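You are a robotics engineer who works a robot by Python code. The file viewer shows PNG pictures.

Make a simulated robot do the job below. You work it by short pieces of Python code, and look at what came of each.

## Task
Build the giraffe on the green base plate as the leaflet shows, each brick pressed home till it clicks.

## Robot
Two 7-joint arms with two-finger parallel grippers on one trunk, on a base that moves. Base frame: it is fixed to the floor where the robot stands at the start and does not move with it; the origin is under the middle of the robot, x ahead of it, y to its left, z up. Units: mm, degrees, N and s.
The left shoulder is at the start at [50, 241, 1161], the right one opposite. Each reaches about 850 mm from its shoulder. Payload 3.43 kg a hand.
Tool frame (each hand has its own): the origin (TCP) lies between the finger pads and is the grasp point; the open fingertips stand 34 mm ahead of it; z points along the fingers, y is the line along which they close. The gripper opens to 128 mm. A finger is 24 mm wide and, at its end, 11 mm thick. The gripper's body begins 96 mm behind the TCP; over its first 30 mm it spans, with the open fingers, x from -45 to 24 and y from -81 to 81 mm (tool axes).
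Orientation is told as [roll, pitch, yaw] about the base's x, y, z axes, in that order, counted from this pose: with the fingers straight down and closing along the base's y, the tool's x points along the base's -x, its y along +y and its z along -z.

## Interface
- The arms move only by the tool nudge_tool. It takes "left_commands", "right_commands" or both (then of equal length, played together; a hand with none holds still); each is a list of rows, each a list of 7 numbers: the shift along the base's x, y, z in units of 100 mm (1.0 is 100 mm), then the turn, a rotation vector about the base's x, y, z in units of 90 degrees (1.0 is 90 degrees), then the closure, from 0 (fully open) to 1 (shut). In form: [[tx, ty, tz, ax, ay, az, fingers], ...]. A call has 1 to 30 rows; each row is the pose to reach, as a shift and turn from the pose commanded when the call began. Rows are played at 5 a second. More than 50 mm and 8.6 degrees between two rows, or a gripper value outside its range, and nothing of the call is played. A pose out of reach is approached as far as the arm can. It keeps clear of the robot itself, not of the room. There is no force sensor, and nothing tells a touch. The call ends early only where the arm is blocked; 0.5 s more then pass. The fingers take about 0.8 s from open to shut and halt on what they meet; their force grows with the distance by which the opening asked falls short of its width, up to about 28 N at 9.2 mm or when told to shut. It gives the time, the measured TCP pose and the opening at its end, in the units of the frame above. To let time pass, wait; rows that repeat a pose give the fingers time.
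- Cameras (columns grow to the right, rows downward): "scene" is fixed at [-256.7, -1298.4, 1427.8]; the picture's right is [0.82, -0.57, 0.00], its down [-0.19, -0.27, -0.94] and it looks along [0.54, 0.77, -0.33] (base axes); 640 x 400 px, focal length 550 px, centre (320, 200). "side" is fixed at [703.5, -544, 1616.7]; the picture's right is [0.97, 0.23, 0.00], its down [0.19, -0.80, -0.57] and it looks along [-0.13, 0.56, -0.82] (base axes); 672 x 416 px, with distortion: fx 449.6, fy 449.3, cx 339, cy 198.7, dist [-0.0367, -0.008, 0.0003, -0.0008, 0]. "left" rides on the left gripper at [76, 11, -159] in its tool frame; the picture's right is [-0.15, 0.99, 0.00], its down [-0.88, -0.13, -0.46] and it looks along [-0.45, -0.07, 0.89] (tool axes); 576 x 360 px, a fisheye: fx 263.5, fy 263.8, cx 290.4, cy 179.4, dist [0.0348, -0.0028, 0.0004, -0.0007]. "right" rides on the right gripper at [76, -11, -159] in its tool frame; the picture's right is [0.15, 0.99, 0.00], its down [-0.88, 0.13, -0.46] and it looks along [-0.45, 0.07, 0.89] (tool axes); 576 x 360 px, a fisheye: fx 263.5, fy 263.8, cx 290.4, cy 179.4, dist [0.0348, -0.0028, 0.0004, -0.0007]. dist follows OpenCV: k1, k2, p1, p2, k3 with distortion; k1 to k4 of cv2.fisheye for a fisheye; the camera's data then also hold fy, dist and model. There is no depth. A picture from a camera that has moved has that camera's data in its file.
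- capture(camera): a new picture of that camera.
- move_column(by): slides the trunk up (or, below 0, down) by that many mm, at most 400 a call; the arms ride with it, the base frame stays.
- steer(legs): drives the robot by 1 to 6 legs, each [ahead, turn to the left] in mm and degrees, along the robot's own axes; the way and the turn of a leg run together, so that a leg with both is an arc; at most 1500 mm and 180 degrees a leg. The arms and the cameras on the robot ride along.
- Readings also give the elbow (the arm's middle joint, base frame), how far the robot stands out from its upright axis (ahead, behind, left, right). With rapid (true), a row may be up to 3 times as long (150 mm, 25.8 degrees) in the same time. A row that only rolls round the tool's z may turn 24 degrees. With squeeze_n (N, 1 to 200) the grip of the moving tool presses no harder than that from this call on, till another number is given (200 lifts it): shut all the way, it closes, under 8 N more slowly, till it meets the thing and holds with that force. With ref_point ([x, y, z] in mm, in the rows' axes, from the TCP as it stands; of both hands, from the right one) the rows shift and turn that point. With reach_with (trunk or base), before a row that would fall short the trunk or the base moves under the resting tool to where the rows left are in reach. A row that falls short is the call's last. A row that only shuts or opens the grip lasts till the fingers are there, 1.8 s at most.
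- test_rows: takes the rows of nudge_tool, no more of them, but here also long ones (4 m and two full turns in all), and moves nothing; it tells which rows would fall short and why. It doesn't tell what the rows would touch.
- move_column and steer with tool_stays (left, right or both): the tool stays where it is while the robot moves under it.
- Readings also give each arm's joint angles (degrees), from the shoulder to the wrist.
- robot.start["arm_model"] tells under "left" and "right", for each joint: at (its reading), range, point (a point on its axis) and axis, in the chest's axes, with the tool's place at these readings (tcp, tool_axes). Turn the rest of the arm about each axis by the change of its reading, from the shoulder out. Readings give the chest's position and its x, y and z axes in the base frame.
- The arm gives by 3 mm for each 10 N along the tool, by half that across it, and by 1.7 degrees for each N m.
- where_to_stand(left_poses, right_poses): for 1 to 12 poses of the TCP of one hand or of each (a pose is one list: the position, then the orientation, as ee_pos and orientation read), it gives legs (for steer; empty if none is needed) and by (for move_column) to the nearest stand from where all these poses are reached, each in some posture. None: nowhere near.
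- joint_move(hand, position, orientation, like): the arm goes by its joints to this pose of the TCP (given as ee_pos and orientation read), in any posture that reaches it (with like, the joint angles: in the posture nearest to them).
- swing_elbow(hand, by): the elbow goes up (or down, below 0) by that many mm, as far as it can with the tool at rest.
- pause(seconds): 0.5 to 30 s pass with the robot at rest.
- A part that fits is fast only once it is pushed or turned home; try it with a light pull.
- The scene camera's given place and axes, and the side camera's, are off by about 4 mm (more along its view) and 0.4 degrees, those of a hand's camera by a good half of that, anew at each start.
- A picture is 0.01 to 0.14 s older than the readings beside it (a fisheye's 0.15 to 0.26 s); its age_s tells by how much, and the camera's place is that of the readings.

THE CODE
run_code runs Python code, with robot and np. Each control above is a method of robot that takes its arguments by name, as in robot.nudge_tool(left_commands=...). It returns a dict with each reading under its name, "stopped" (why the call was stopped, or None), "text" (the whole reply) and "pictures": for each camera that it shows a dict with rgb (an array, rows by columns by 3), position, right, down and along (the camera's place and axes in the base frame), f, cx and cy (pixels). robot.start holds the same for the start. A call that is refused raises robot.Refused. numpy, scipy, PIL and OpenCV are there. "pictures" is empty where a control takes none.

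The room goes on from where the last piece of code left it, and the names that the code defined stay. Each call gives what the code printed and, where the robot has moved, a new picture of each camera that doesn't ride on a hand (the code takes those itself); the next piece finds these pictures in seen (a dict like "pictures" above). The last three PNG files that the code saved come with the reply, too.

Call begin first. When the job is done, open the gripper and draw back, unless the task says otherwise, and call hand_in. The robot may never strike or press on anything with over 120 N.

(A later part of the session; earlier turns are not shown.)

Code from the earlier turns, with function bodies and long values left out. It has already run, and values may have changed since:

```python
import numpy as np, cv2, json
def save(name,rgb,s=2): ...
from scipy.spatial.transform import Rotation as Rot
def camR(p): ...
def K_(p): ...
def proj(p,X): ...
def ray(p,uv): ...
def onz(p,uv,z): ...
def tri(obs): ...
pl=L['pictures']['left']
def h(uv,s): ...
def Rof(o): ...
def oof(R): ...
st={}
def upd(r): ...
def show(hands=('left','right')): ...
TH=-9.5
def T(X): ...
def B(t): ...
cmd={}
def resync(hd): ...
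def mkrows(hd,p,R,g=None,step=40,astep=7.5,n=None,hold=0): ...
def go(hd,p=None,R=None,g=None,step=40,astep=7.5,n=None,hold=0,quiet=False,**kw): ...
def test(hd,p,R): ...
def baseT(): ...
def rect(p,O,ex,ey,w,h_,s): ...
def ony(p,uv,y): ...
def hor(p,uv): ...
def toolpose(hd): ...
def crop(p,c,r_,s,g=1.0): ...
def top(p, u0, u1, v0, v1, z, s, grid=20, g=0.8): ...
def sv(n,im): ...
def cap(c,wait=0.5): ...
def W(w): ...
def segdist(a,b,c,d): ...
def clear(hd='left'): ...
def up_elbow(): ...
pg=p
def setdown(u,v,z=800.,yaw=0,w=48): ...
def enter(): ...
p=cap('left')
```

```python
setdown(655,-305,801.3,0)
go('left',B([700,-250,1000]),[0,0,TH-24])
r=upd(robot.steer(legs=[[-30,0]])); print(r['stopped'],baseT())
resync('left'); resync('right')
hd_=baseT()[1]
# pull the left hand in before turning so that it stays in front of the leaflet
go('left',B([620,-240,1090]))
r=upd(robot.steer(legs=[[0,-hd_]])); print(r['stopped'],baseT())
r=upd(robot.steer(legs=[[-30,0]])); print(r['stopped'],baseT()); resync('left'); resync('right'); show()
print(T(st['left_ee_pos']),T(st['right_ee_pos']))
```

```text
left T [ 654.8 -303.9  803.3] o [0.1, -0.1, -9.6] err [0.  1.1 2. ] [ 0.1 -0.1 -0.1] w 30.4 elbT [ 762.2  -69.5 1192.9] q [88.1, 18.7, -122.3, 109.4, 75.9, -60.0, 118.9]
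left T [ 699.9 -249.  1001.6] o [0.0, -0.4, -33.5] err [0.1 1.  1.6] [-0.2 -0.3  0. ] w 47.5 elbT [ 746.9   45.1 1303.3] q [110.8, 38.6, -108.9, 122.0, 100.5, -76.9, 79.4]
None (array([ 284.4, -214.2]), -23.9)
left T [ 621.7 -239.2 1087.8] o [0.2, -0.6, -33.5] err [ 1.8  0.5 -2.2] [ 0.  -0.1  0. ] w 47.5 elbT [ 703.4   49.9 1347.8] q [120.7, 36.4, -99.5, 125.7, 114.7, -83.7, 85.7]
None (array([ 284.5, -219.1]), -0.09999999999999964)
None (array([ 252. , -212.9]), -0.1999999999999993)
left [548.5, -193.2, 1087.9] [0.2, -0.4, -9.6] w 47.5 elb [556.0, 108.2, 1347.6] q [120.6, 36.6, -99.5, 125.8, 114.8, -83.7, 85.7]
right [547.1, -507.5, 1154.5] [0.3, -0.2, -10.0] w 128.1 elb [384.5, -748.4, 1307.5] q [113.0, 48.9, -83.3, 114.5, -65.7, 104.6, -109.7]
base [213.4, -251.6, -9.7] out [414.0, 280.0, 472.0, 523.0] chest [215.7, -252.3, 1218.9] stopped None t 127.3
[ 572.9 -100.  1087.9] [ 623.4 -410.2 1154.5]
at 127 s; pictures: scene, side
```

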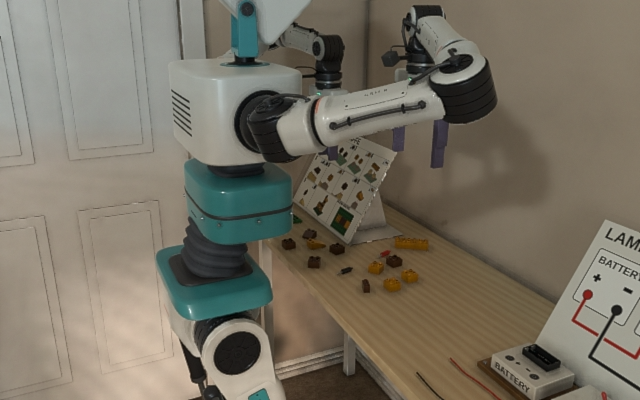

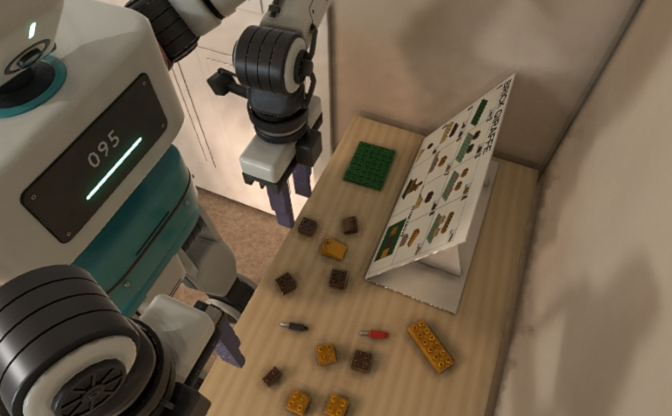

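```python
go('right',B([560,-530,1150]),[0,0,TH])
go('left',B([580,150,950]),[0,0,TH+45])
go('left',B([579,253,850]),[0,0,TH+90])
p=cap('left'); save('l.png',p['rgb'],2.5)
sv('a.png',top(p,515,645,170,335,768,8,g=0.6))
```

```text
right T [ 557.5 -530.9 1149.9] o [0.3, 0.0, -9.4] err [-2.6 -0.4 -0.1] [ 0.3 -0.   0.1] w 128.1 elbT [ 390.2 -749.1 1257.7] q [112.4, 75.7, -77.6, 126.1, -63.7, 113.0, -123.5]
left T [582.4 153.1 950.5] o [-0.1, -0.2, 35.5] err [2.9 2.7 0.5] [ 0.  -0.2 -0. ] w 47.5 elbT [ 344.4  335.8 1224.9] q [109.7, 85.4, -117.2, 127.5, 86.4, -82.9, 86.8]
left T [579.  253.6 850. ] o [0.2, 0.1, 80.6] err [0.1 0.6 0. ] [-0.1  0.2  0.1] w 47.5 elbT [ 317.9  337.1 1210. ] q [97.6, 90.5, -122.7, 110.5, 80.9, -66.8, 111.9]
at 134 s; pictures: scene, side, l.png, a.png
```

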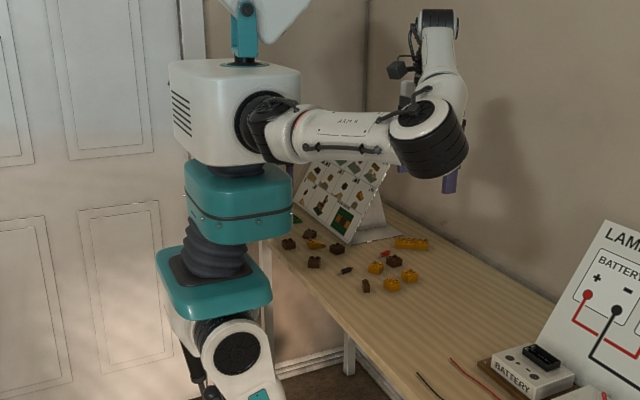

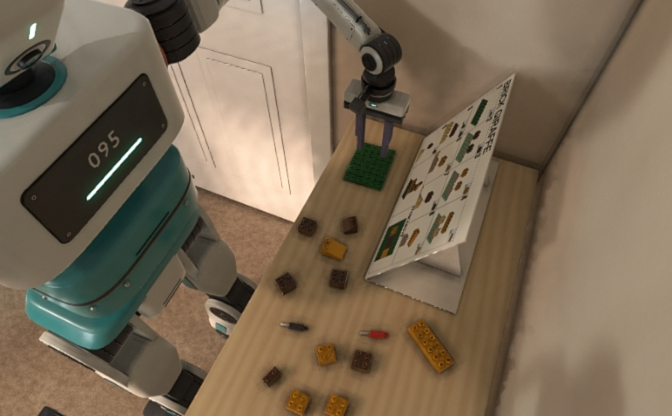

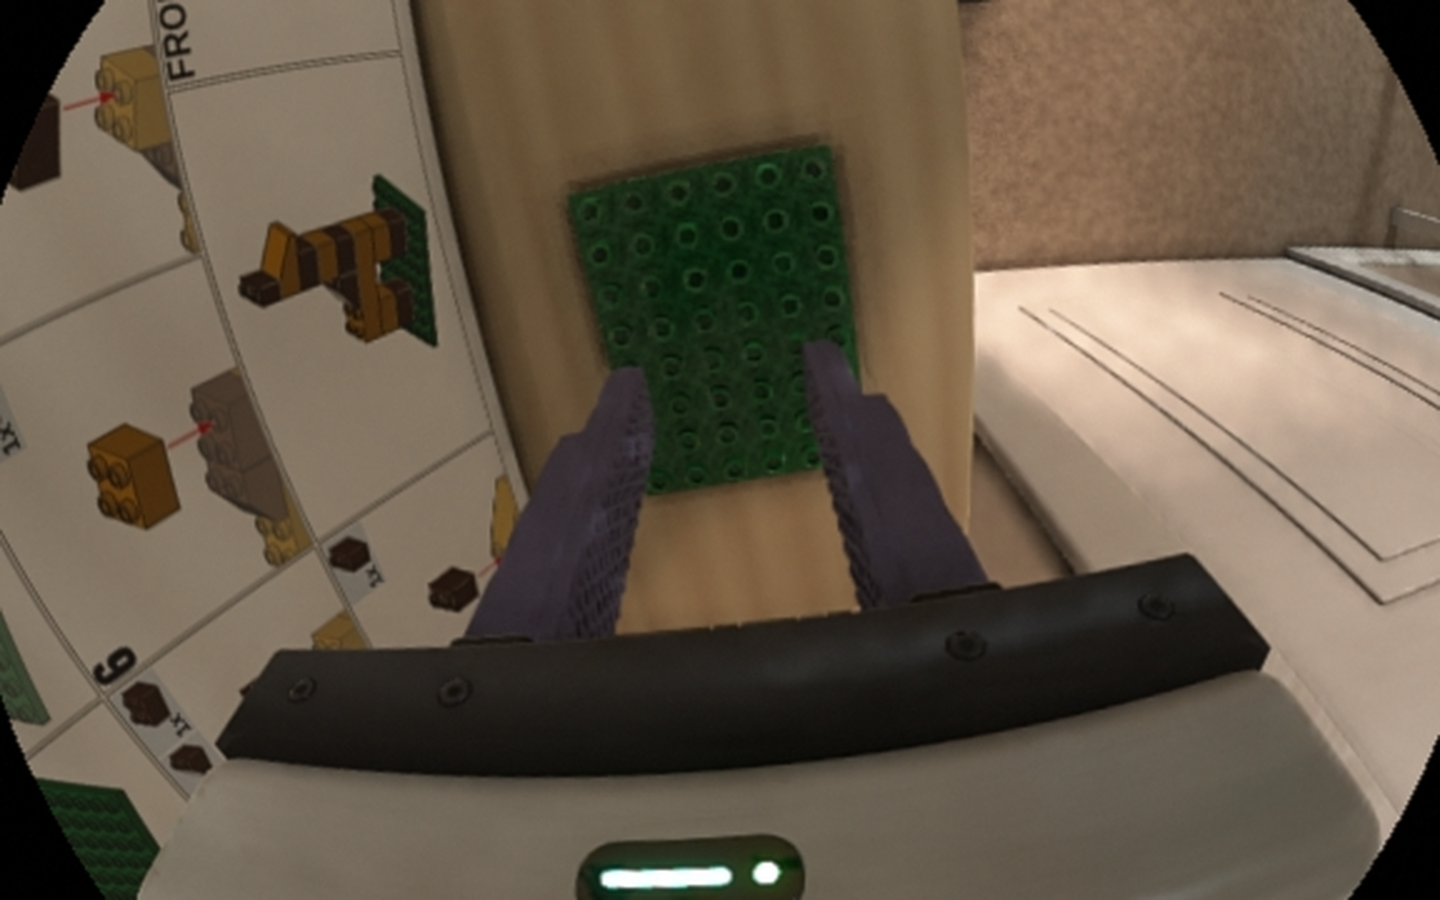

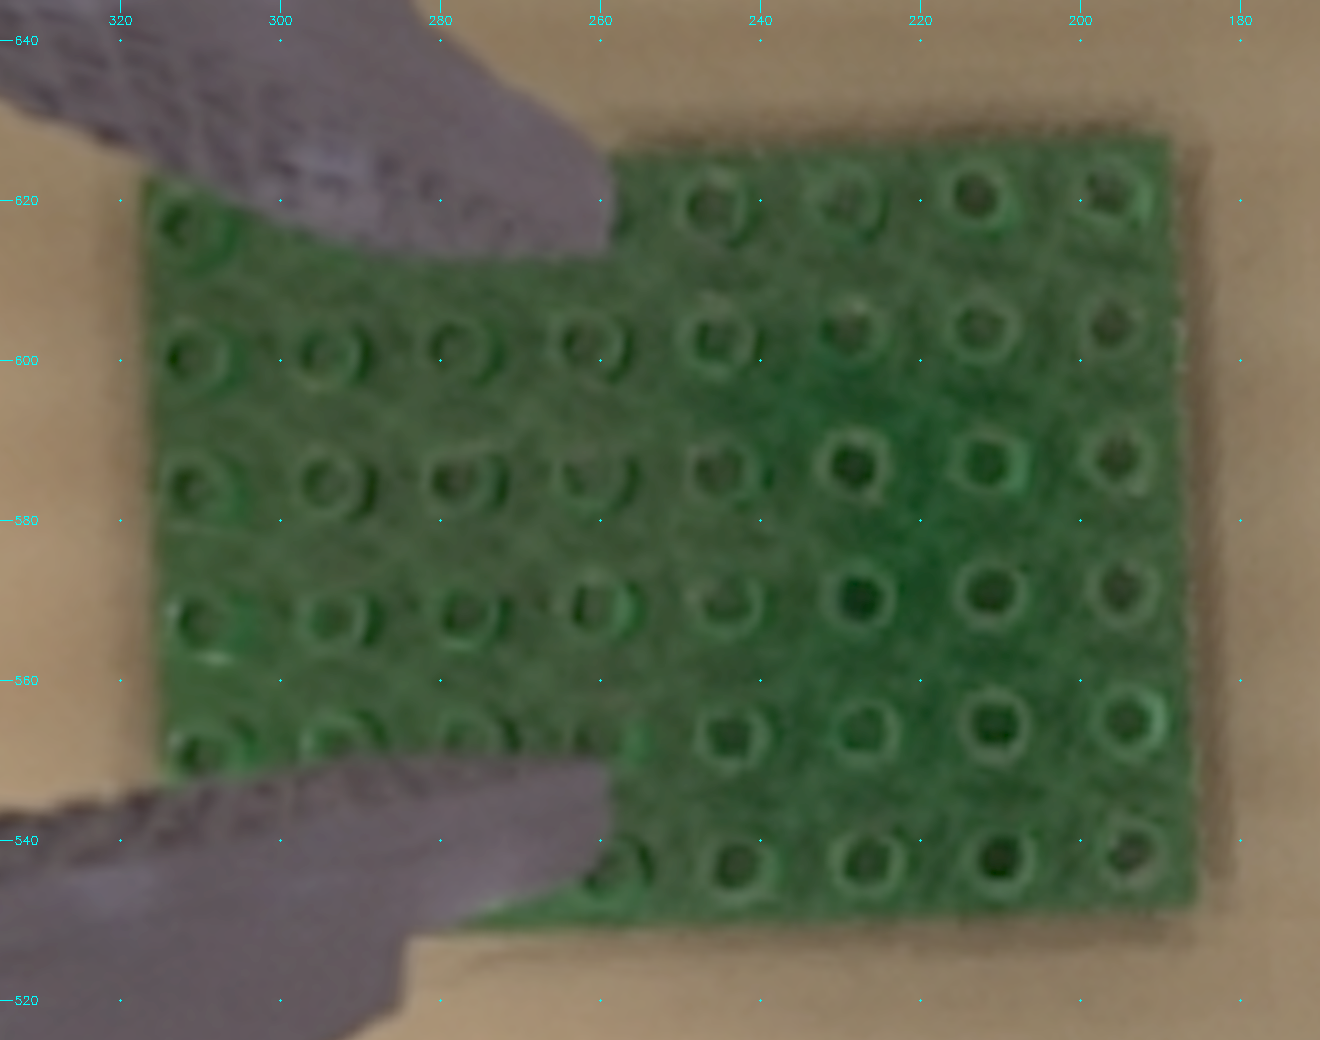

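```python
from scipy.optimize import least_squares
from scipy import ndimage as ndi
def SE(R,t): M=np.eye(4); M[:3,:3]=R; M[:3,3]=t; return M
def Rz(a): return Rot.from_euler('z',a,degrees=True).as_matrix()
def app(M,X): return np.atleast_2d(X)@M[:3,:3].T+M[:3,3]
def dSE(x): return SE(Rot.from_rotvec(x[3:6],degrees=True).as_matrix(),x[:3])
inv=np.linalg.inv
CAM0={k:v for k,v in pl.items() if k in('f','fy','cx','cy','dist','model')}; CAM0.update(position=np.zeros(3),right=np.array([1.,0,0]),down=np.array([0,1.,0]),along=np.array([0,0,1.]))
def pc_(Xc): return proj(CAM0,Xc)
def camM(p):
    u_,s_,vt=np.linalg.svd(camR(p)); return SE(u_@vt,np.array(p['position'],float))
def toolM(p): return SE(Rof(p['ori']),p['tcp'])
TB=SE(Rz(TH),np.zeros(3))   # table frame -> base
# plate frame: origin at plate centre on its top face; x along u, y along v
PL=TB@SE(Rz(2.2),[578.3,250,769.6])
HS=4.5
pstuds=np.array([[(i-2.5)*16,(j-3.5)*16,HS] for i in range(6) for j in range(8)])
def fingermask(rgb):
    a=cv2.GaussianBlur(rgb,(0,0),0.8).astype(float); m=(a[...,2]>a[...,1]*0.98)&(a[...,2]>a[...,0]*0.85)
    return m
def patch(img,CO,c,half,s):
    g=np.arange(-half*s,half*s+1)/s; xs,ys=np.meshgrid(g,g)
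    X=np.c_[xs.ravel()+c[0],ys.ravel()+c[1],np.full(xs.size,c[2])]
    uv=pc_(app(CO,X)).astype(np.float32).reshape(xs.shape+(2,))
    return cv2.remap(img,uv[...,0],uv[...,1],cv2.INTER_CUBIC),uv
_s=4; _g=np.arange(-5*_s,5*_s+1)/_s; _r=np.hypot(*np.meshgrid(_g,_g))
_ring=np.exp(-((_r-3.9)/0.7)**2); _in=1/(1+np.exp((_r-2.7)/0.3))
TPL=(_ring/_ring.sum()-_in/_in.sum()).astype(np.float32)
def findstuds(p,CO,studs,srch=2.5):
    lum=np.log(p['rgb'].astype(np.float32)@np.array([.35,.55,.1],np.float32)+8); fm=fingermask(p['rgb']).astype(np.float32)
    out=[]
    for c in studs:
        im,uv=patch(lum,CO,c,5+srch,_s)
        if uv.min()<2 or uv[...,0].max()>573 or uv[...,1].max()>240: continue
        m,_=patch(fm,CO,c,5,1)
        if m.mean()>0.04: continue
        R_=cv2.matchTemplate(im,TPL,cv2.TM_CCOEFF_NORMED); i,j=np.unravel_index(R_.argmax(),R_.shape)
        if min(i,j)==0 or max(i,j)==R_.shape[0]-1 or R_[i,j]<0.25: continue
        di=0.5*(R_[i-1,j]-R_[i+1,j])/(R_[i-1,j]-2*R_[i,j]+R_[i+1,j]); dj=0.5*(R_[i,j-1]-R_[i,j+1])/(R_[i,j-1]-2*R_[i,j]+R_[i,j+1])
        off=np.array([(j+dj)/_s-srch,(i+di)/_s-srch,0])
        out.append((c,pc_(app(CO,c+off))[0],R_[i,j],off))
    return out
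def pnp(CO,obs):
    X=np.array([o[0] for o in obs]); uv=np.array([o[1] for o in obs]); w=np.array([o[2] for o in obs])[:,None]
    f=lambda x:((pc_(app(CO@dSE(x),X))-uv)*w).ravel()
    r=least_squares(f,np.zeros(6),loss='soft_l1',f_scale=0.2); return CO@dSE(r.x),np.sqrt(np.mean((r.fun/np.repeat(w,2))**2))
def fitplate(p,CO=None,studs=pstuds):
    if CO is None: CO=inv(camM(p))@PL
    for s_ in (4,2,1.5):
        obs=findstuds(p,CO,studs,s_); CO,e=pnp(CO,obs)
    return CO,obs,e
def descr(M):
    M=inv(TB)@M; return np.r_[M[:3,3],Rot.from_matrix(M[:3,:3]).as_euler('xyz',degrees=True)]
np.set_printoptions(precision=2,suppress=True,linewidth=200)
CO,obs,e=fitplate(p); print(len(obs),e,descr(camM(p)@CO))
views=[]
for u,v,z,yaw in [(579,253,850,90),(579,275,830,90),(579,290,850,90),(585,270,880,70),(590,260,840,45),(600,250,830,20),(610,250,850,0),(590,245,830,-20),(585,235,850,-45),(580,240,835,-70),(600,250,900,0),(579,265,825,90)]:
    go('left',B([u,v,z]),[0,0,TH+yaw],g=W(75),quiet=True)
    p=cap('left'); p['cmd']=SE(cmd['left'][1],cmd['left'][0])
    CO,obs,e=fitplate(p); p['CO']=CO; p['obs']=obs; views.append(p)
    print((u,v,z,yaw),len(obs),round(e,2),descr(camM(p)@CO),'rd-cmd',T(p['tcp']-cmd['left'][0]),'elb',T(st['left_elbow'])[1].round())
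```

```text
38 0.1865613628383857 [577.22 250.51 771.55   0.25  -0.68   2.07]
(579, 253, 850, 90) 45 0.19 [577.23 250.55 771.97   0.    -0.39   2.17] rd-cmd [ 0.39  0.6  -0.1 ] elb 337.0
(579, 275, 830, 90) 46 0.16 [577.18 250.1  770.72   0.55  -0.31   2.16] rd-cmd [-0.09  0.83 -0.1 ] elb 335.0
(579, 290, 850, 90) 47 0.18 [578.23 250.64 769.79   0.65  -0.52   2.11] rd-cmd [-1.53  0.49 -0.6 ] elb 335.0
(585, 270, 880, 70) 47 0.19 [577.55 250.02 769.09   0.67  -1.28   2.28] rd-cmd [-1.56  1.82 -0.2 ] elb 339.0
(590, 260, 840, 45) 46 0.18 [576.67 251.27 771.72  -0.22  -0.89   2.18] rd-cmd [0.14 1.49 1.1 ] elb 337.0
(600, 250, 830, 20) 41 0.16 [576.12 251.69 770.65  -0.16  -0.68   2.24] rd-cmd [-0.47  0.79 -0.7 ] elb 338.0
(610, 250, 850, 0) 45 0.16 [577.12 252.26 770.18  -0.2   -1.34   2.19] rd-cmd [-0.23  0.78 -1.  ] elb 336.0
(590, 245, 830, -20) 43 0.14 [577.28 253.56 772.32  -0.03  -0.37   2.29] rd-cmd [-2.19  0.08 -0.2 ] elb 336.0
(585, 235, 850, -45) 46 0.16 [577.18 253.   770.33  -0.12  -0.92   2.26] rd-cmd [ 0.75  2.43 -1.3 ] elb 338.0
(580, 240, 835, -70) 45 0.13 [578.54 253.36 771.32  -0.5    0.07   2.23] rd-cmd [ 0.19  0.35 -0.8 ] elb 338.0
(600, 250, 900, 0) 47 0.21 [576.84 253.03 770.12  -0.32  -2.22   2.19] rd-cmd [-0.49  1.5  -0.6 ] elb 336.0
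(579, 265, 825, 90) 45 0.16 [577.36 250.28 770.08   0.24  -0.13   2.09] rd-cmd [-1.08  0.42 -0.2 ] elb 336.0
at 155 s; pictures: scene, side
```

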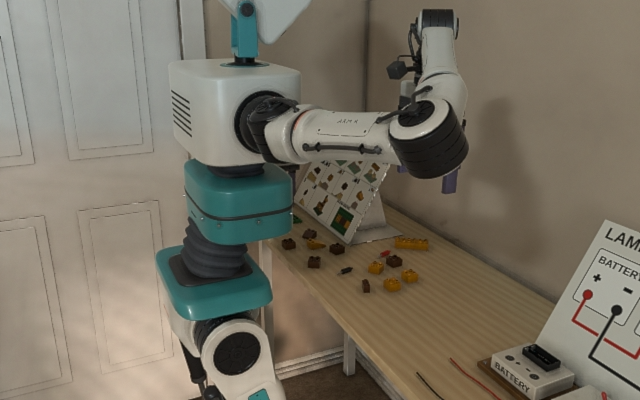

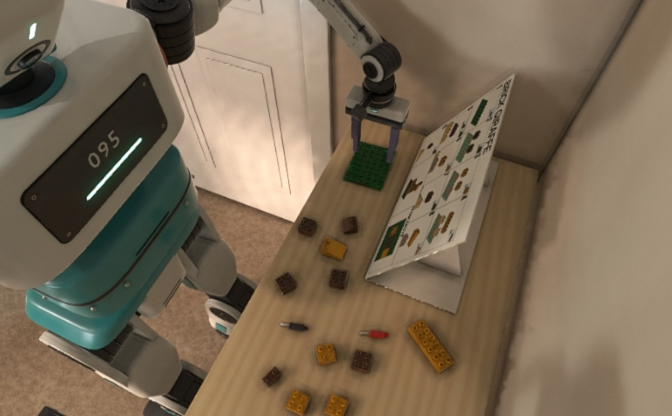

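```python
TC0=np.mean([inv(toolM(p))@camM(p) for p in views],0); u_,s_,vt=np.linalg.svd(TC0[:3,:3]); TC0[:3,:3]=u_@vt
print(TC0, np.std([ (inv(toolM(p))@camM(p))[:3,3] for p in views],0))
def plM(y): return TB@SE(Rz(y[3]),y[:3])
def he(kind,verbose=True):
    n=len(views)
    def f(x):
        TC=TC0@dSE(x[:6]); P=plM(x[6:10]); res=[x[:3]/2.5,x[3:6]/0.25]
        for i,p in enumerate(views):
            d=x[10+6*i:16+6*i]; Tm=(toolM(p) if kind=='read' else p['cmd'])@dSE(d)
            X=np.array([o[0] for o in p['obs']]); uv=np.array([o[1] for o in p['obs']])
            res+= [((pc_(app(inv(Tm@TC)@P,X))-uv)/0.2).ravel(), d[:3]/0.7, d[3:]/0.15]
        return np.concatenate(res)
    x0=np.r_[np.zeros(6),577.3,252,770.5,2.2,np.zeros(6*n)]
    r=least_squares(f,x0); D=r.x[10:].reshape(-1,6)
    print(kind,'cost',r.cost,'cam',r.x[:6],'plate',r.x[6:10],'rms',np.sqrt((D**2).mean(0)))
    if verbose: print(D)
    return TC0@dSE(r.x[:6]),plM(r.x[6:10])
TCr,PLr=he('read'); TCc,PLc=he('cmd')
print(TCr[:3,3],TCc[:3,3])
```

```text
[[  -0.15   -0.88   -0.45   76.89]
 [   0.99   -0.13   -0.07   11.46]
 [   0.     -0.46    0.89 -159.85]
 [   0.      0.      0.      1.  ]] [0.66 1.15 1.1 ]
read cost 444.4629535624242 cam [-1.16  3.26  1.78  0.55  0.14  0.03] plate [578.05 251.48 770.09   2.24] rms [0.54 0.71 0.59 0.13 0.13 0.08]
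[[ 0.1   0.31 -0.61 -0.08 -0.26 -0.03]
 [ 0.26  0.35 -0.45 -0.07 -0.02 -0.07]
 [-0.01 -0.37  0.17 -0.06  0.04 -0.03]
 [-0.13 -0.8   0.18 -0.09  0.13  0.12]
 [ 1.02  0.63  0.53 -0.21 -0.    0.03]
 [ 0.3   0.58 -0.17 -0.05  0.06  0.02]
 [ 0.32  0.25  0.36 -0.03  0.21 -0.07]
 [-0.47  1.24  0.04  0.08 -0.05  0.09]
 [-0.33 -1.58 -1.22  0.35  0.06  0.06]
 [ 0.36  0.03  0.03  0.    0.01  0.1 ]
 [-1.21 -0.39 -0.09 -0.01  0.19 -0.12]
 [-0.5  -0.38  1.24  0.08 -0.13 -0.12]]
cmd cost 445.9850213475473 cam [-1.02  3.25  1.67  0.56  0.17  0.11] plate [578.45 250.77 770.54   2.05] rms [0.5  0.36 0.6  0.14 0.13 0.13]
[[ 0.22 -0.59 -0.83 -0.08 -0.22  0.1 ]
 [ 0.14 -0.21 -0.72 -0.1   0.01  0.06]
 [ 0.23  0.44  0.37 -0.13  0.08  0.1 ]
 [-0.76  0.1  -0.   -0.14  0.09  0.23]
 [ 0.21  0.65 -0.89 -0.29  0.03 -0.03]
 [ 0.31  0.18  0.15  0.06  0.05 -0.16]
 [ 0.21 -0.37  0.89  0.12  0.22 -0.25]
 [ 0.9  -0.21 -0.13  0.12 -0.02  0.04]
 [-0.06  0.23 -0.34  0.21  0.04  0.  ]
 [-0.32  0.17  0.39 -0.   -0.09  0.04]
 [-1.02 -0.46  0.07  0.03  0.22  0.07]
 [-0.32 -0.06  1.04  0.1  -0.17 -0.19]]
[  73.39    9.76 -159.75] [  73.43    9.91 -159.84]
at 155 s; pictures: none, as the robot has not moved
```

```python
TC=TCc.copy(); PL=PLc.copy()
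def capL():
    p=cap('left'); p['cmd']=SE(cmd['left'][1],cmd['left'][0]); 
    p['Mr']=toolM(p)@TC; p['M']=p['cmd']@TC
    p['position'],p['right'],p['down'],p['along']=p['M'][:3,3],p['M'][:3,0],p['M'][:3,1],p['M'][:3,2]
    return p
go('left',B([580,200,880]),[0,0,TH],quiet=True)
go('left',B([640,10,860]),[0,0,TH],g=0.); pA=capL()
sv('a.png',top(pA,480,680,-140,120,784.5,5,g=0.6))
go('left',B([570,10,850]),[0,0,TH+60]); pB=capL()
sv('b.png',top(pB,480,680,-140,120,784.5,5,g=0.6))
```

```text
left T [639.88  12.08 858.8 ] o [0.1, 0.0, -9.5] err [ 0.23  2.07 -1.2 ] [ 0.1  -0.02  0.  ] w 128.1 elbT [ 493.17  267.16 1161.5 ] q [73.8, 53.4, -94.6, 115.5, 73.4, -78.7, 64.0]
left T [570.19  10.45 848.4 ] o [0.2, -0.1, 50.9] err [ 0.27  0.41 -1.6 ] [0.2  0.09 0.4 ] w 128.1 elbT [ 460.8   283.64 1145.1 ] q [64.6, 59.3, -91.5, 129.0, 65.0, -80.6, 132.3]
at 163 s; pictures: scene, side, a.png, b.png
```

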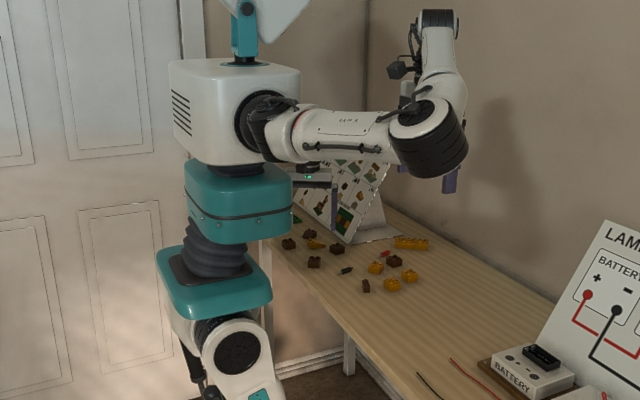

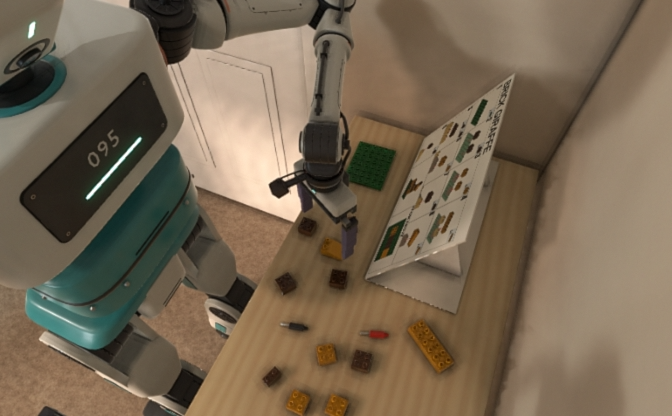

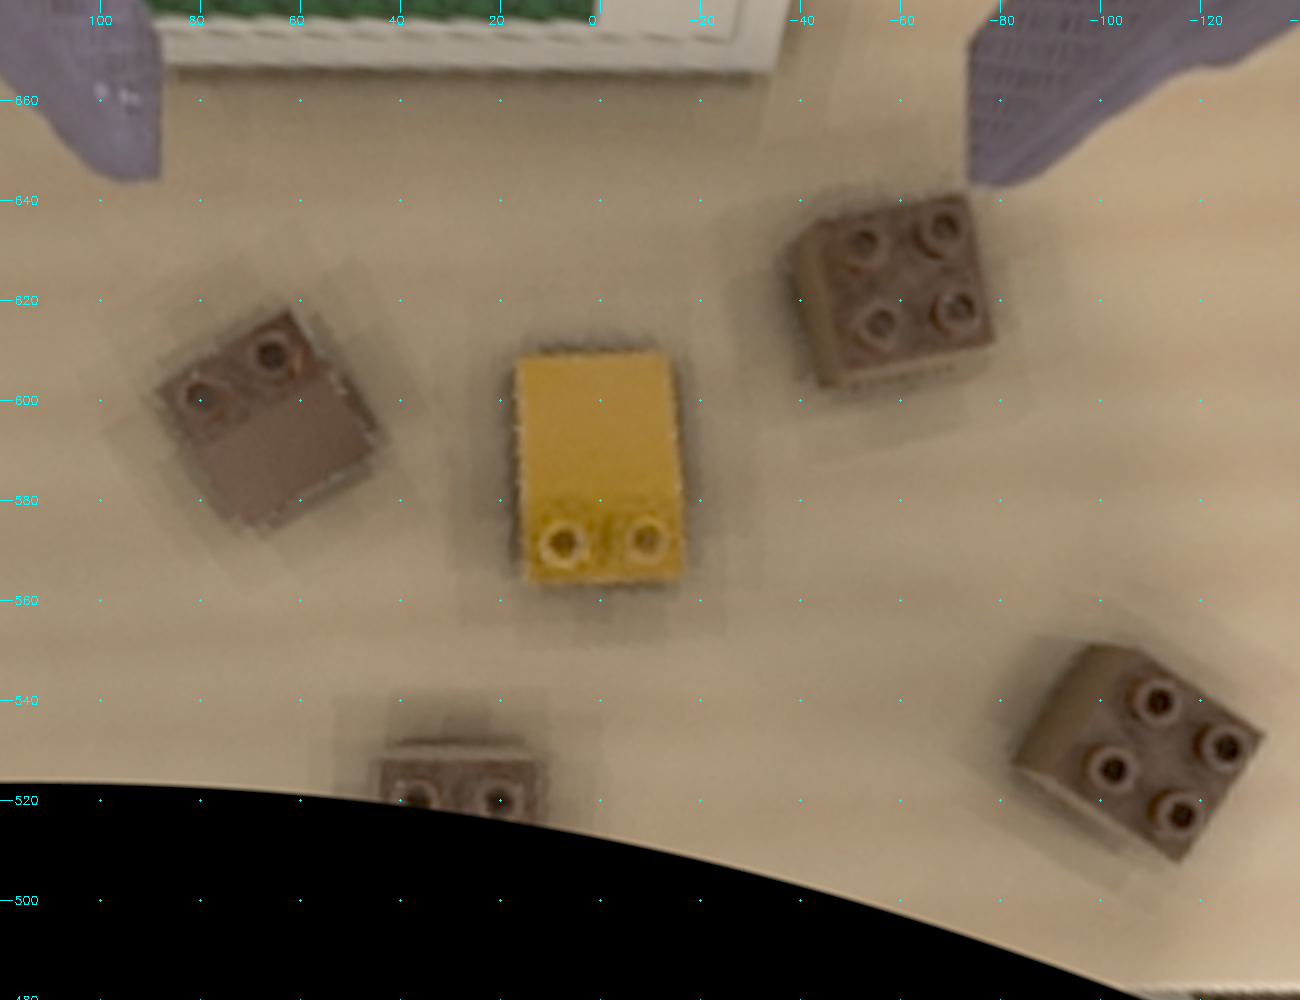

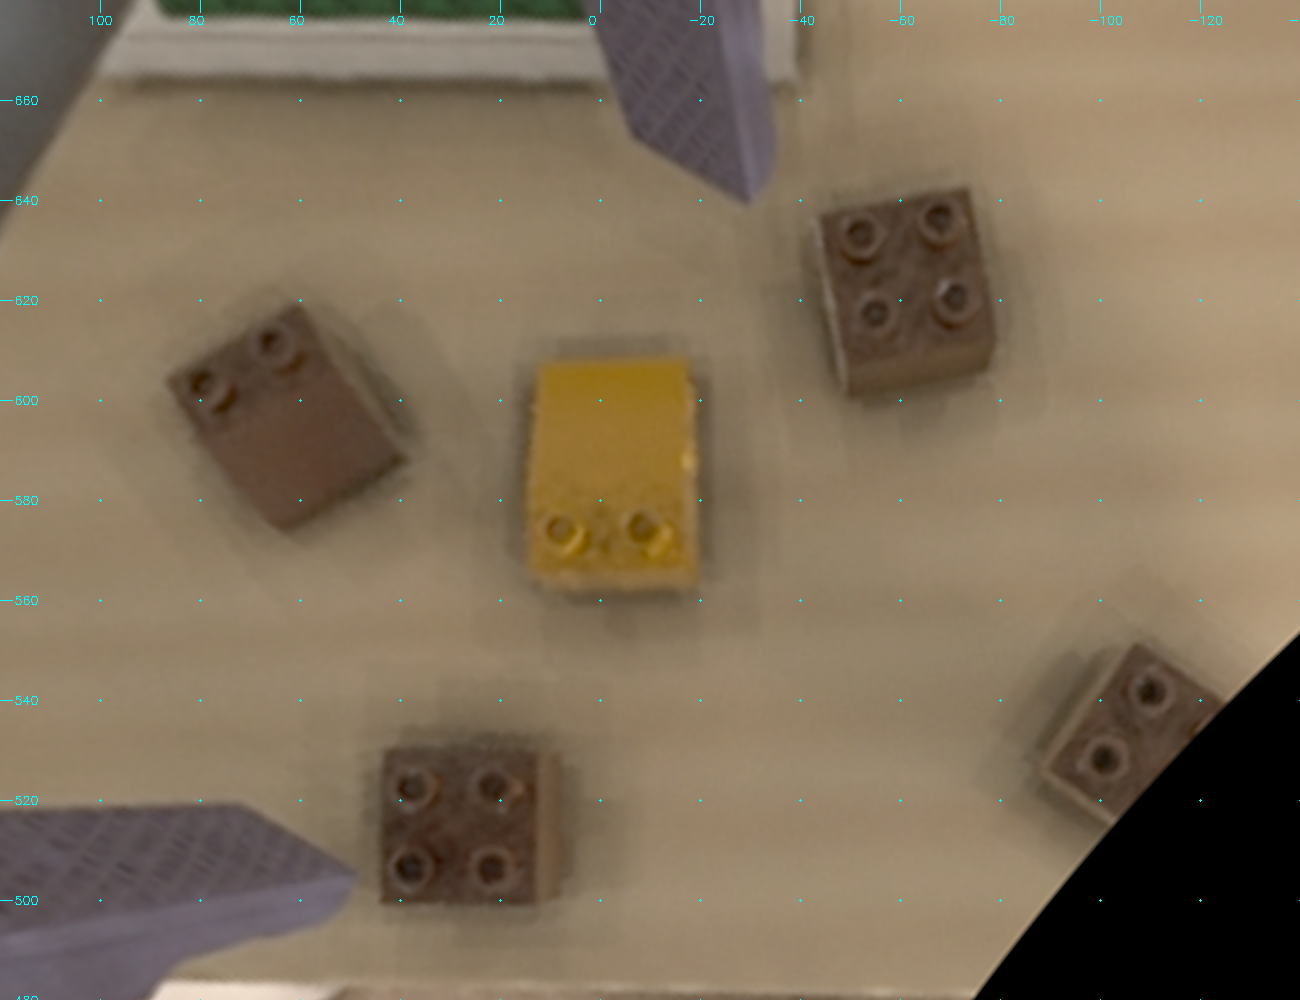

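```python
BH=19.2; ZT=760.9
def grid(nx,ny): return np.array([[(i-(nx-1)/2)*16,(j-(ny-1)/2)*16,BH+HS] for i in range(nx) for j in range(ny)])
def boxedges(a,b,h_=BH,z0=0):
    c=[(a,b),(a,-b),(-a,-b),(-a,b)]; E=[]
    for i in range(4):
        p,q=c[i],c[(i+1)%4]; E+=[((*p,h_),(*q,h_)),((*p,z0),(*q,z0)),((*p,z0),(*p,h_))]
    return np.array(E,float)
# brick frame: origin bottom centre, z up, x = -(tool x) when gripped
KIND={'22':dict(st=grid(2,2),E=boxedges(15.9,15.9)),'26':dict(st=grid(6,2),E=boxedges(47.9,15.9)),'12':dict(st=grid(1,2),E=boxedges(7.9,15.9)),
 'bs':dict(st=grid(1,2)+[8,0,0],E=boxedges(15.9,15.9)),'ys':dict(st=grid(1,2)+[-16,0,0],E=boxedges(23.9,15.9))}
def fitbrick(p,CO,kind,free=(0,1,5),srch=(3.5,2,1.5),studs=None):
    free=list(free); st_=KIND[kind]['st'] if studs is None else studs
    for s_ in srch:
        obs=findstuds(p,CO,st_,s_)
        if len(obs)<2: return CO,obs,9.
        X=np.array([o[0] for o in obs]); uv=np.array([o[1] for o in obs]); w=np.array([o[2] for o in obs])[:,None]
        def mk(y): x=np.zeros(6); x[free]=y; return CO@dSE(x)
        r=least_squares(lambda y:((pc_(app(mk(y),X))-uv)*w).ravel(),np.zeros(len(free)),loss='soft_l1',f_scale=0.2); CO=mk(r.x)
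    return CO,obs,np.sqrt(np.mean((r.fun/np.repeat(w,2))**2))
def tblM(u,v,yaw,z=None): return TB@SE(Rz(yaw),[u,v,ZT if z is None else z])
def overlay(p,items,c=None,r_=(60,50),s=9,g=0.6,flip=False):
    if c is None: c=pc_(app(items[0][0],[0,0,10]))[0]
    im,f,_=crop(p,c,r_,s,g); big=im
    for it in items:
        CO,st_,E=it[:3]; col=it[3] if len(it)>3 else (0,255,255)
        for q in st_:
            a=np.linspace(0,2*np.pi,13)[:-1]; P=f(pc_(app(CO,q+np.c_[4.7*np.cos(a),4.7*np.sin(a),0*a])))
            for x in P: cv2.circle(big,tuple(int(round(t)) for t in x),1,col,-1)
        for e in E:
            n=max(2,int(np.linalg.norm(e[1]-e[0])/2.5)); P=f(pc_(app(CO,np.linspace(e[0],e[1],n))))
            for x in P: cv2.circle(big,tuple(int(round(t)) for t in x),1,col,-1)
    return big[::-1,::-1].copy() if flip else big
loose={'b1':[514.5,29.5,0],'b2':[625,-61.5,11],'b3':[529,-113,-35],'bs':[597.5,68,30],'ys':[588,-1,2]}
for nm,pp in [('b2',pA),('b2',pB),('b3',pA),('b1',pB)]:
    CO,obs,e=fitbrick(pp,inv(pp['M'])@tblM(*loose[nm]),'22',free=(0,1,2,5)); print(nm,len(obs),round(e,2),descr(pp['M']@CO))
go('left',B([514.5,29.5,835]),[0,0,TH],g=W(52)); p=capL()
CO,obs,e=fitbrick(p,inv(p['M'])@tblM(*loose['b1']),'22'); print(len(obs),round(e,2),descr(p['M']@CO))
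sv('a.png',overlay(p,[(CO,KIND['22']['st'],KIND['22']['E'])],flip=True))
```

```text
b2 4 0.08 [622.94 -59.81 769.03   0.     0.    11.66]
b2 4 0.11 [624.37 -61.33 766.32   0.     0.    10.92]
b3 4 0.01 [ 528.98 -111.23  766.04    0.      0.    -33.87]
b1 4 0.06 [514.53  28.25 765.19   0.     0.    -0.44]
left T [513.35  29.03 834.2 ] o [-0.1, -0.3, -9.6] err [-1.21 -0.28 -0.8 ] [-0.15 -0.28 -0.1 ] w 52.0 elbT [ 428.29  302.84 1154.8 ] q [65.0, 66.9, -101.1, 137.9, 57.1, -75.4, 76.0]
4 0.4 [515.02  28.6  760.9    0.     0.    -0.74]
at 165 s; pictures: scene, side, a.png
```

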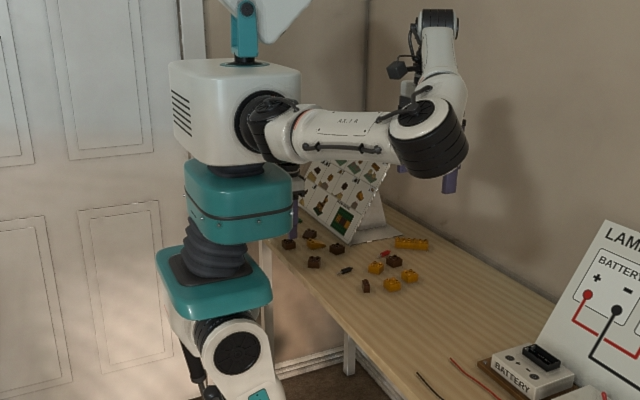

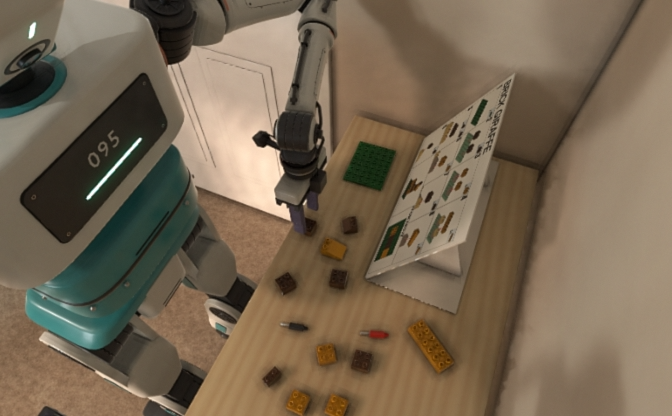

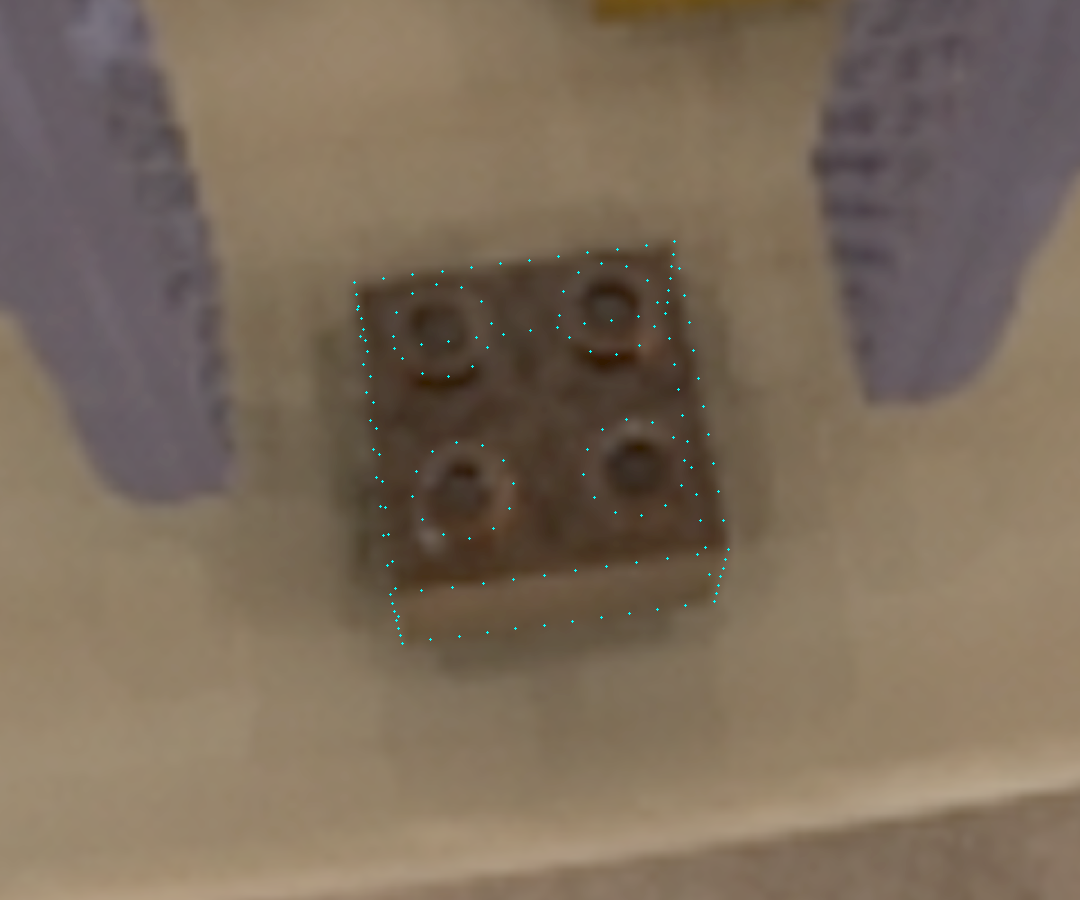

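```python
vs=[]
for u,v,z,yaw in [(580,30,835,0),(585,110,840,0),(580,170,850,0),(590,-50,835,0),(590,100,840,-80),(560,20,840,-80),(590,160,845,45),(570,60,840,45)]:
    go('left',B([u,v,z]),[0,0,TH+yaw],g=W(100),quiet=True); p=capL(); vs.append(p)
    s=''
    p['ob']={}
    for nm,k in [('b1','22'),('b2','22'),('b3','22'),('bs','bs'),('ys','ys')]:
        CO,obs,e=fitbrick(p,inv(p['M'])@tblM(*loose[nm],z=762.5),k,srch=(4,2.5,2))
        if e<0.8: p['ob'][nm]=obs; s+=f' {nm}:{len(obs)},{e:.2f},{descr(p["M"]@CO)[[0,1,5]]}'
    CO=inv(p['M'])@PL; obs=findstuds(p,CO,pstuds,3); p['ob']['pl']=obs
    print((u,v,yaw),len(obs),s)
```

```text
(580, 30, 0) 48  b1:4,0.29,[513.17  26.75  -0.23] b3:4,0.06,[ 529.42 -113.9   -33.96] bs:2,0.05,[598.67  66.28  30.64] ys:2,0.05,[588.76  -2.38   1.1 ]
(585, 110, 0) 45  b1:4,0.16,[513.32  27.32  -0.37] b2:4,0.06,[624.19 -61.17  10.83] b3:4,0.04,[ 529.62 -111.88  -33.98] bs:2,0.09,[598.36  67.01  30.38] ys:2,0.04,[588.67  -1.15   1.43]
(580, 170, 0) 39  b1:4,0.09,[511.99  29.33  -0.58] b3:4,0.06,[ 528.1  -107.96  -33.98] ys:2,0.04,[586.43   1.63   2.11]
(590, -50, 0) 44  b1:4,0.13,[514.42  30.72  -0.49] b2:4,0.06,[625.   -58.69  10.8 ] bs:2,0.05,[598.63  69.63  30.28] ys:2,0.02,[589.42   1.9    1.96]
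(590, 100, -80) 12  bs:2,0.12,[597.9   67.43  30.68]
(560, 20, -80) 0  b1:4,0.07,[513.61  29.19  -0.12] b2:4,0.08,[624.86 -59.47  10.71] bs:2,0.04,[598.52  68.48  29.95] ys:2,0.12,[588.83   0.79   1.88]
(590, 160, 45) 24  b2:4,0.07,[623.67 -62.14  10.85] bs:2,0.17,[597.56  67.16  30.89] ys:2,0.05,[587.56  -1.2    1.7 ]
(570, 60, 45) 2  b1:4,0.27,[513.31  29.37   0.14] b2:4,0.05,[624.51 -60.49  11.22] bs:2,0.09,[597.88  68.52  30.17] ys:2,0.36,[588.36   0.03   0.64]
at 182 s; pictures: scene, side
```

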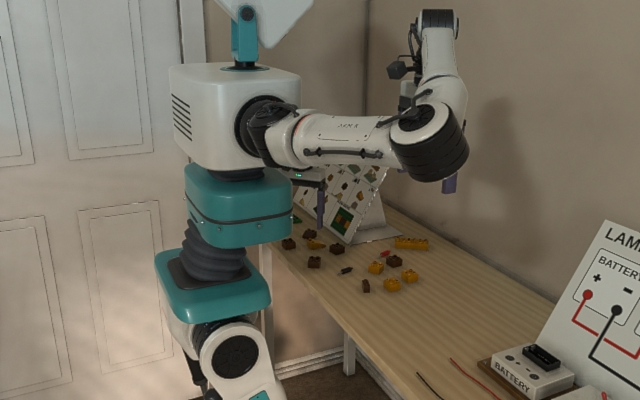

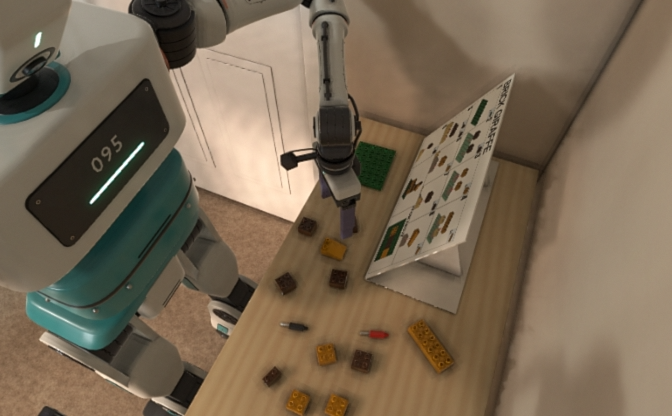

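```python
keys=sorted({(nm,tuple(o[0])) for p in vs for nm,ob in p['ob'].items() if nm!='pl' for o in ob})
X0=np.array([app(tblM(*loose[nm]),c)[0] for nm,c in keys]); ki={k:i for i,k in enumerate(keys)}; n=len(vs); m=len(keys)
def f(x):
    X=X0+x[:3*m].reshape(-1,3); res=[]
    for i,p in enumerate(vs):
        d=x[3*m+6*i:3*m+6*i+6]; CW=inv(p['cmd']@dSE(d)@TC); res+=[d[:3]/0.7,d[3:]/0.2]
        for nm,ob in p['ob'].items():
            if not ob: continue
            P=app(PL,np.array([o[0] for o in ob])) if nm=='pl' else np.array([X[ki[(nm,tuple(o[0]))]] for o in ob])
            res.append(((pc_(app(CW,P))-np.array([o[1] for o in ob]))/0.25).ravel())
    return np.concatenate(res)
r=least_squares(f,np.zeros(3*m+6*n),loss='soft_l1'); X=T(X0+r.x[:3*m].reshape(-1,3))
for k,x in zip(keys,X): print(k[0],np.array(k[1][:2]),x)
print(r.x[3*m:].reshape(-1,6)); print('plate stud top',descr(PL)[2]+HS)
```

```text
b1 [-8. -8.] [504.59  20.99 787.66]
b1 [-8.  8.] [504.75  37.18 787.93]
b1 [ 8. -8.] [520.62  20.97 787.87]
b1 [8. 8.] [520.73  37.04 788.07]
b2 [-8. -8.] [616.75 -69.42 787.08]
b2 [-8.  8.] [613.79 -53.78 786.93]
b2 [ 8. -8.] [632.3  -66.35 787.14]
b2 [8. 8.] [629.37 -50.8  787.08]
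b3 [-8. -8.] [ 517.51 -112.99  786.1 ]
b3 [-8.  8.] [ 526.56 -100.08  785.71]
b3 [ 8. -8.] [ 530.8  -122.23  786.03]
b3 [8. 8.] [ 539.9  -109.34  785.46]
bs [ 8. -8.] [607.79  64.95 787.76]
bs [8. 8.] [599.64  78.75 787.86]
ys [-16.  -8.] [571.66  -8.21 787.27]
ys [-16.   8.] [571.16   7.96 787.52]
[[ 0.83  2.16  1.37  0.23 -0.56  0.13]
 [ 0.83  0.47  0.78  0.13 -0.41  0.12]
 [-0.69 -0.28 -1.71  0.08 -0.17  0.1 ]
 [ 2.33 -1.18 -0.75  0.13 -0.48  0.11]
 [-0.21 -1.09  0.57  0.1  -0.25 -0.24]
 [-0.31 -1.45  0.02  0.03 -0.24  0.15]
 [ 0.08 -0.14  1.17  0.02 -0.23 -0.05]
 [ 0.62  0.    0.11 -0.22 -0.24  0.09]]
plate stud top 775.042065348242
at 182 s; pictures: none, as the robot has not moved
```

```python
ZT=763.8
CT=inv(TC)
def fing(w): 
    E=[]
    for sg in (1,-1):
        y0=sg*w/2; y1=sg*(w/2+11)
        E+=[((12,y0,34),(12,y1,34)),((12,y0,34),(-12,y0,34)),((12,y0,34),(12,y0,0)),((-12,y0,34),(-12,y0,0))]
    return np.array(E,float)
for nm,pp in [('a.png',pA),('b.png',pg)]:
    sv(nm,overlay(pp,[(CT,[],fing(pp['w']))],c=(290,165),r_=(125,45),s=6,g=0.7))
    print(pp['w'])
p=vs[0]; CO,obs,e=fitbrick(p,inv(p['M'])@tblM(*loose['b1']),'22'); p=vs[-1]; CO,obs,e=fitbrick(p,inv(p['M'])@tblM(*loose['b2']),'22')
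sv('c.png',overlay(p,[(CO,KIND['22']['st'],KIND['22']['E'])],r_=(35,35),s=14))
```

```text
128.1
30.3
at 182 s; pictures: a.png, b.png, c.png
```

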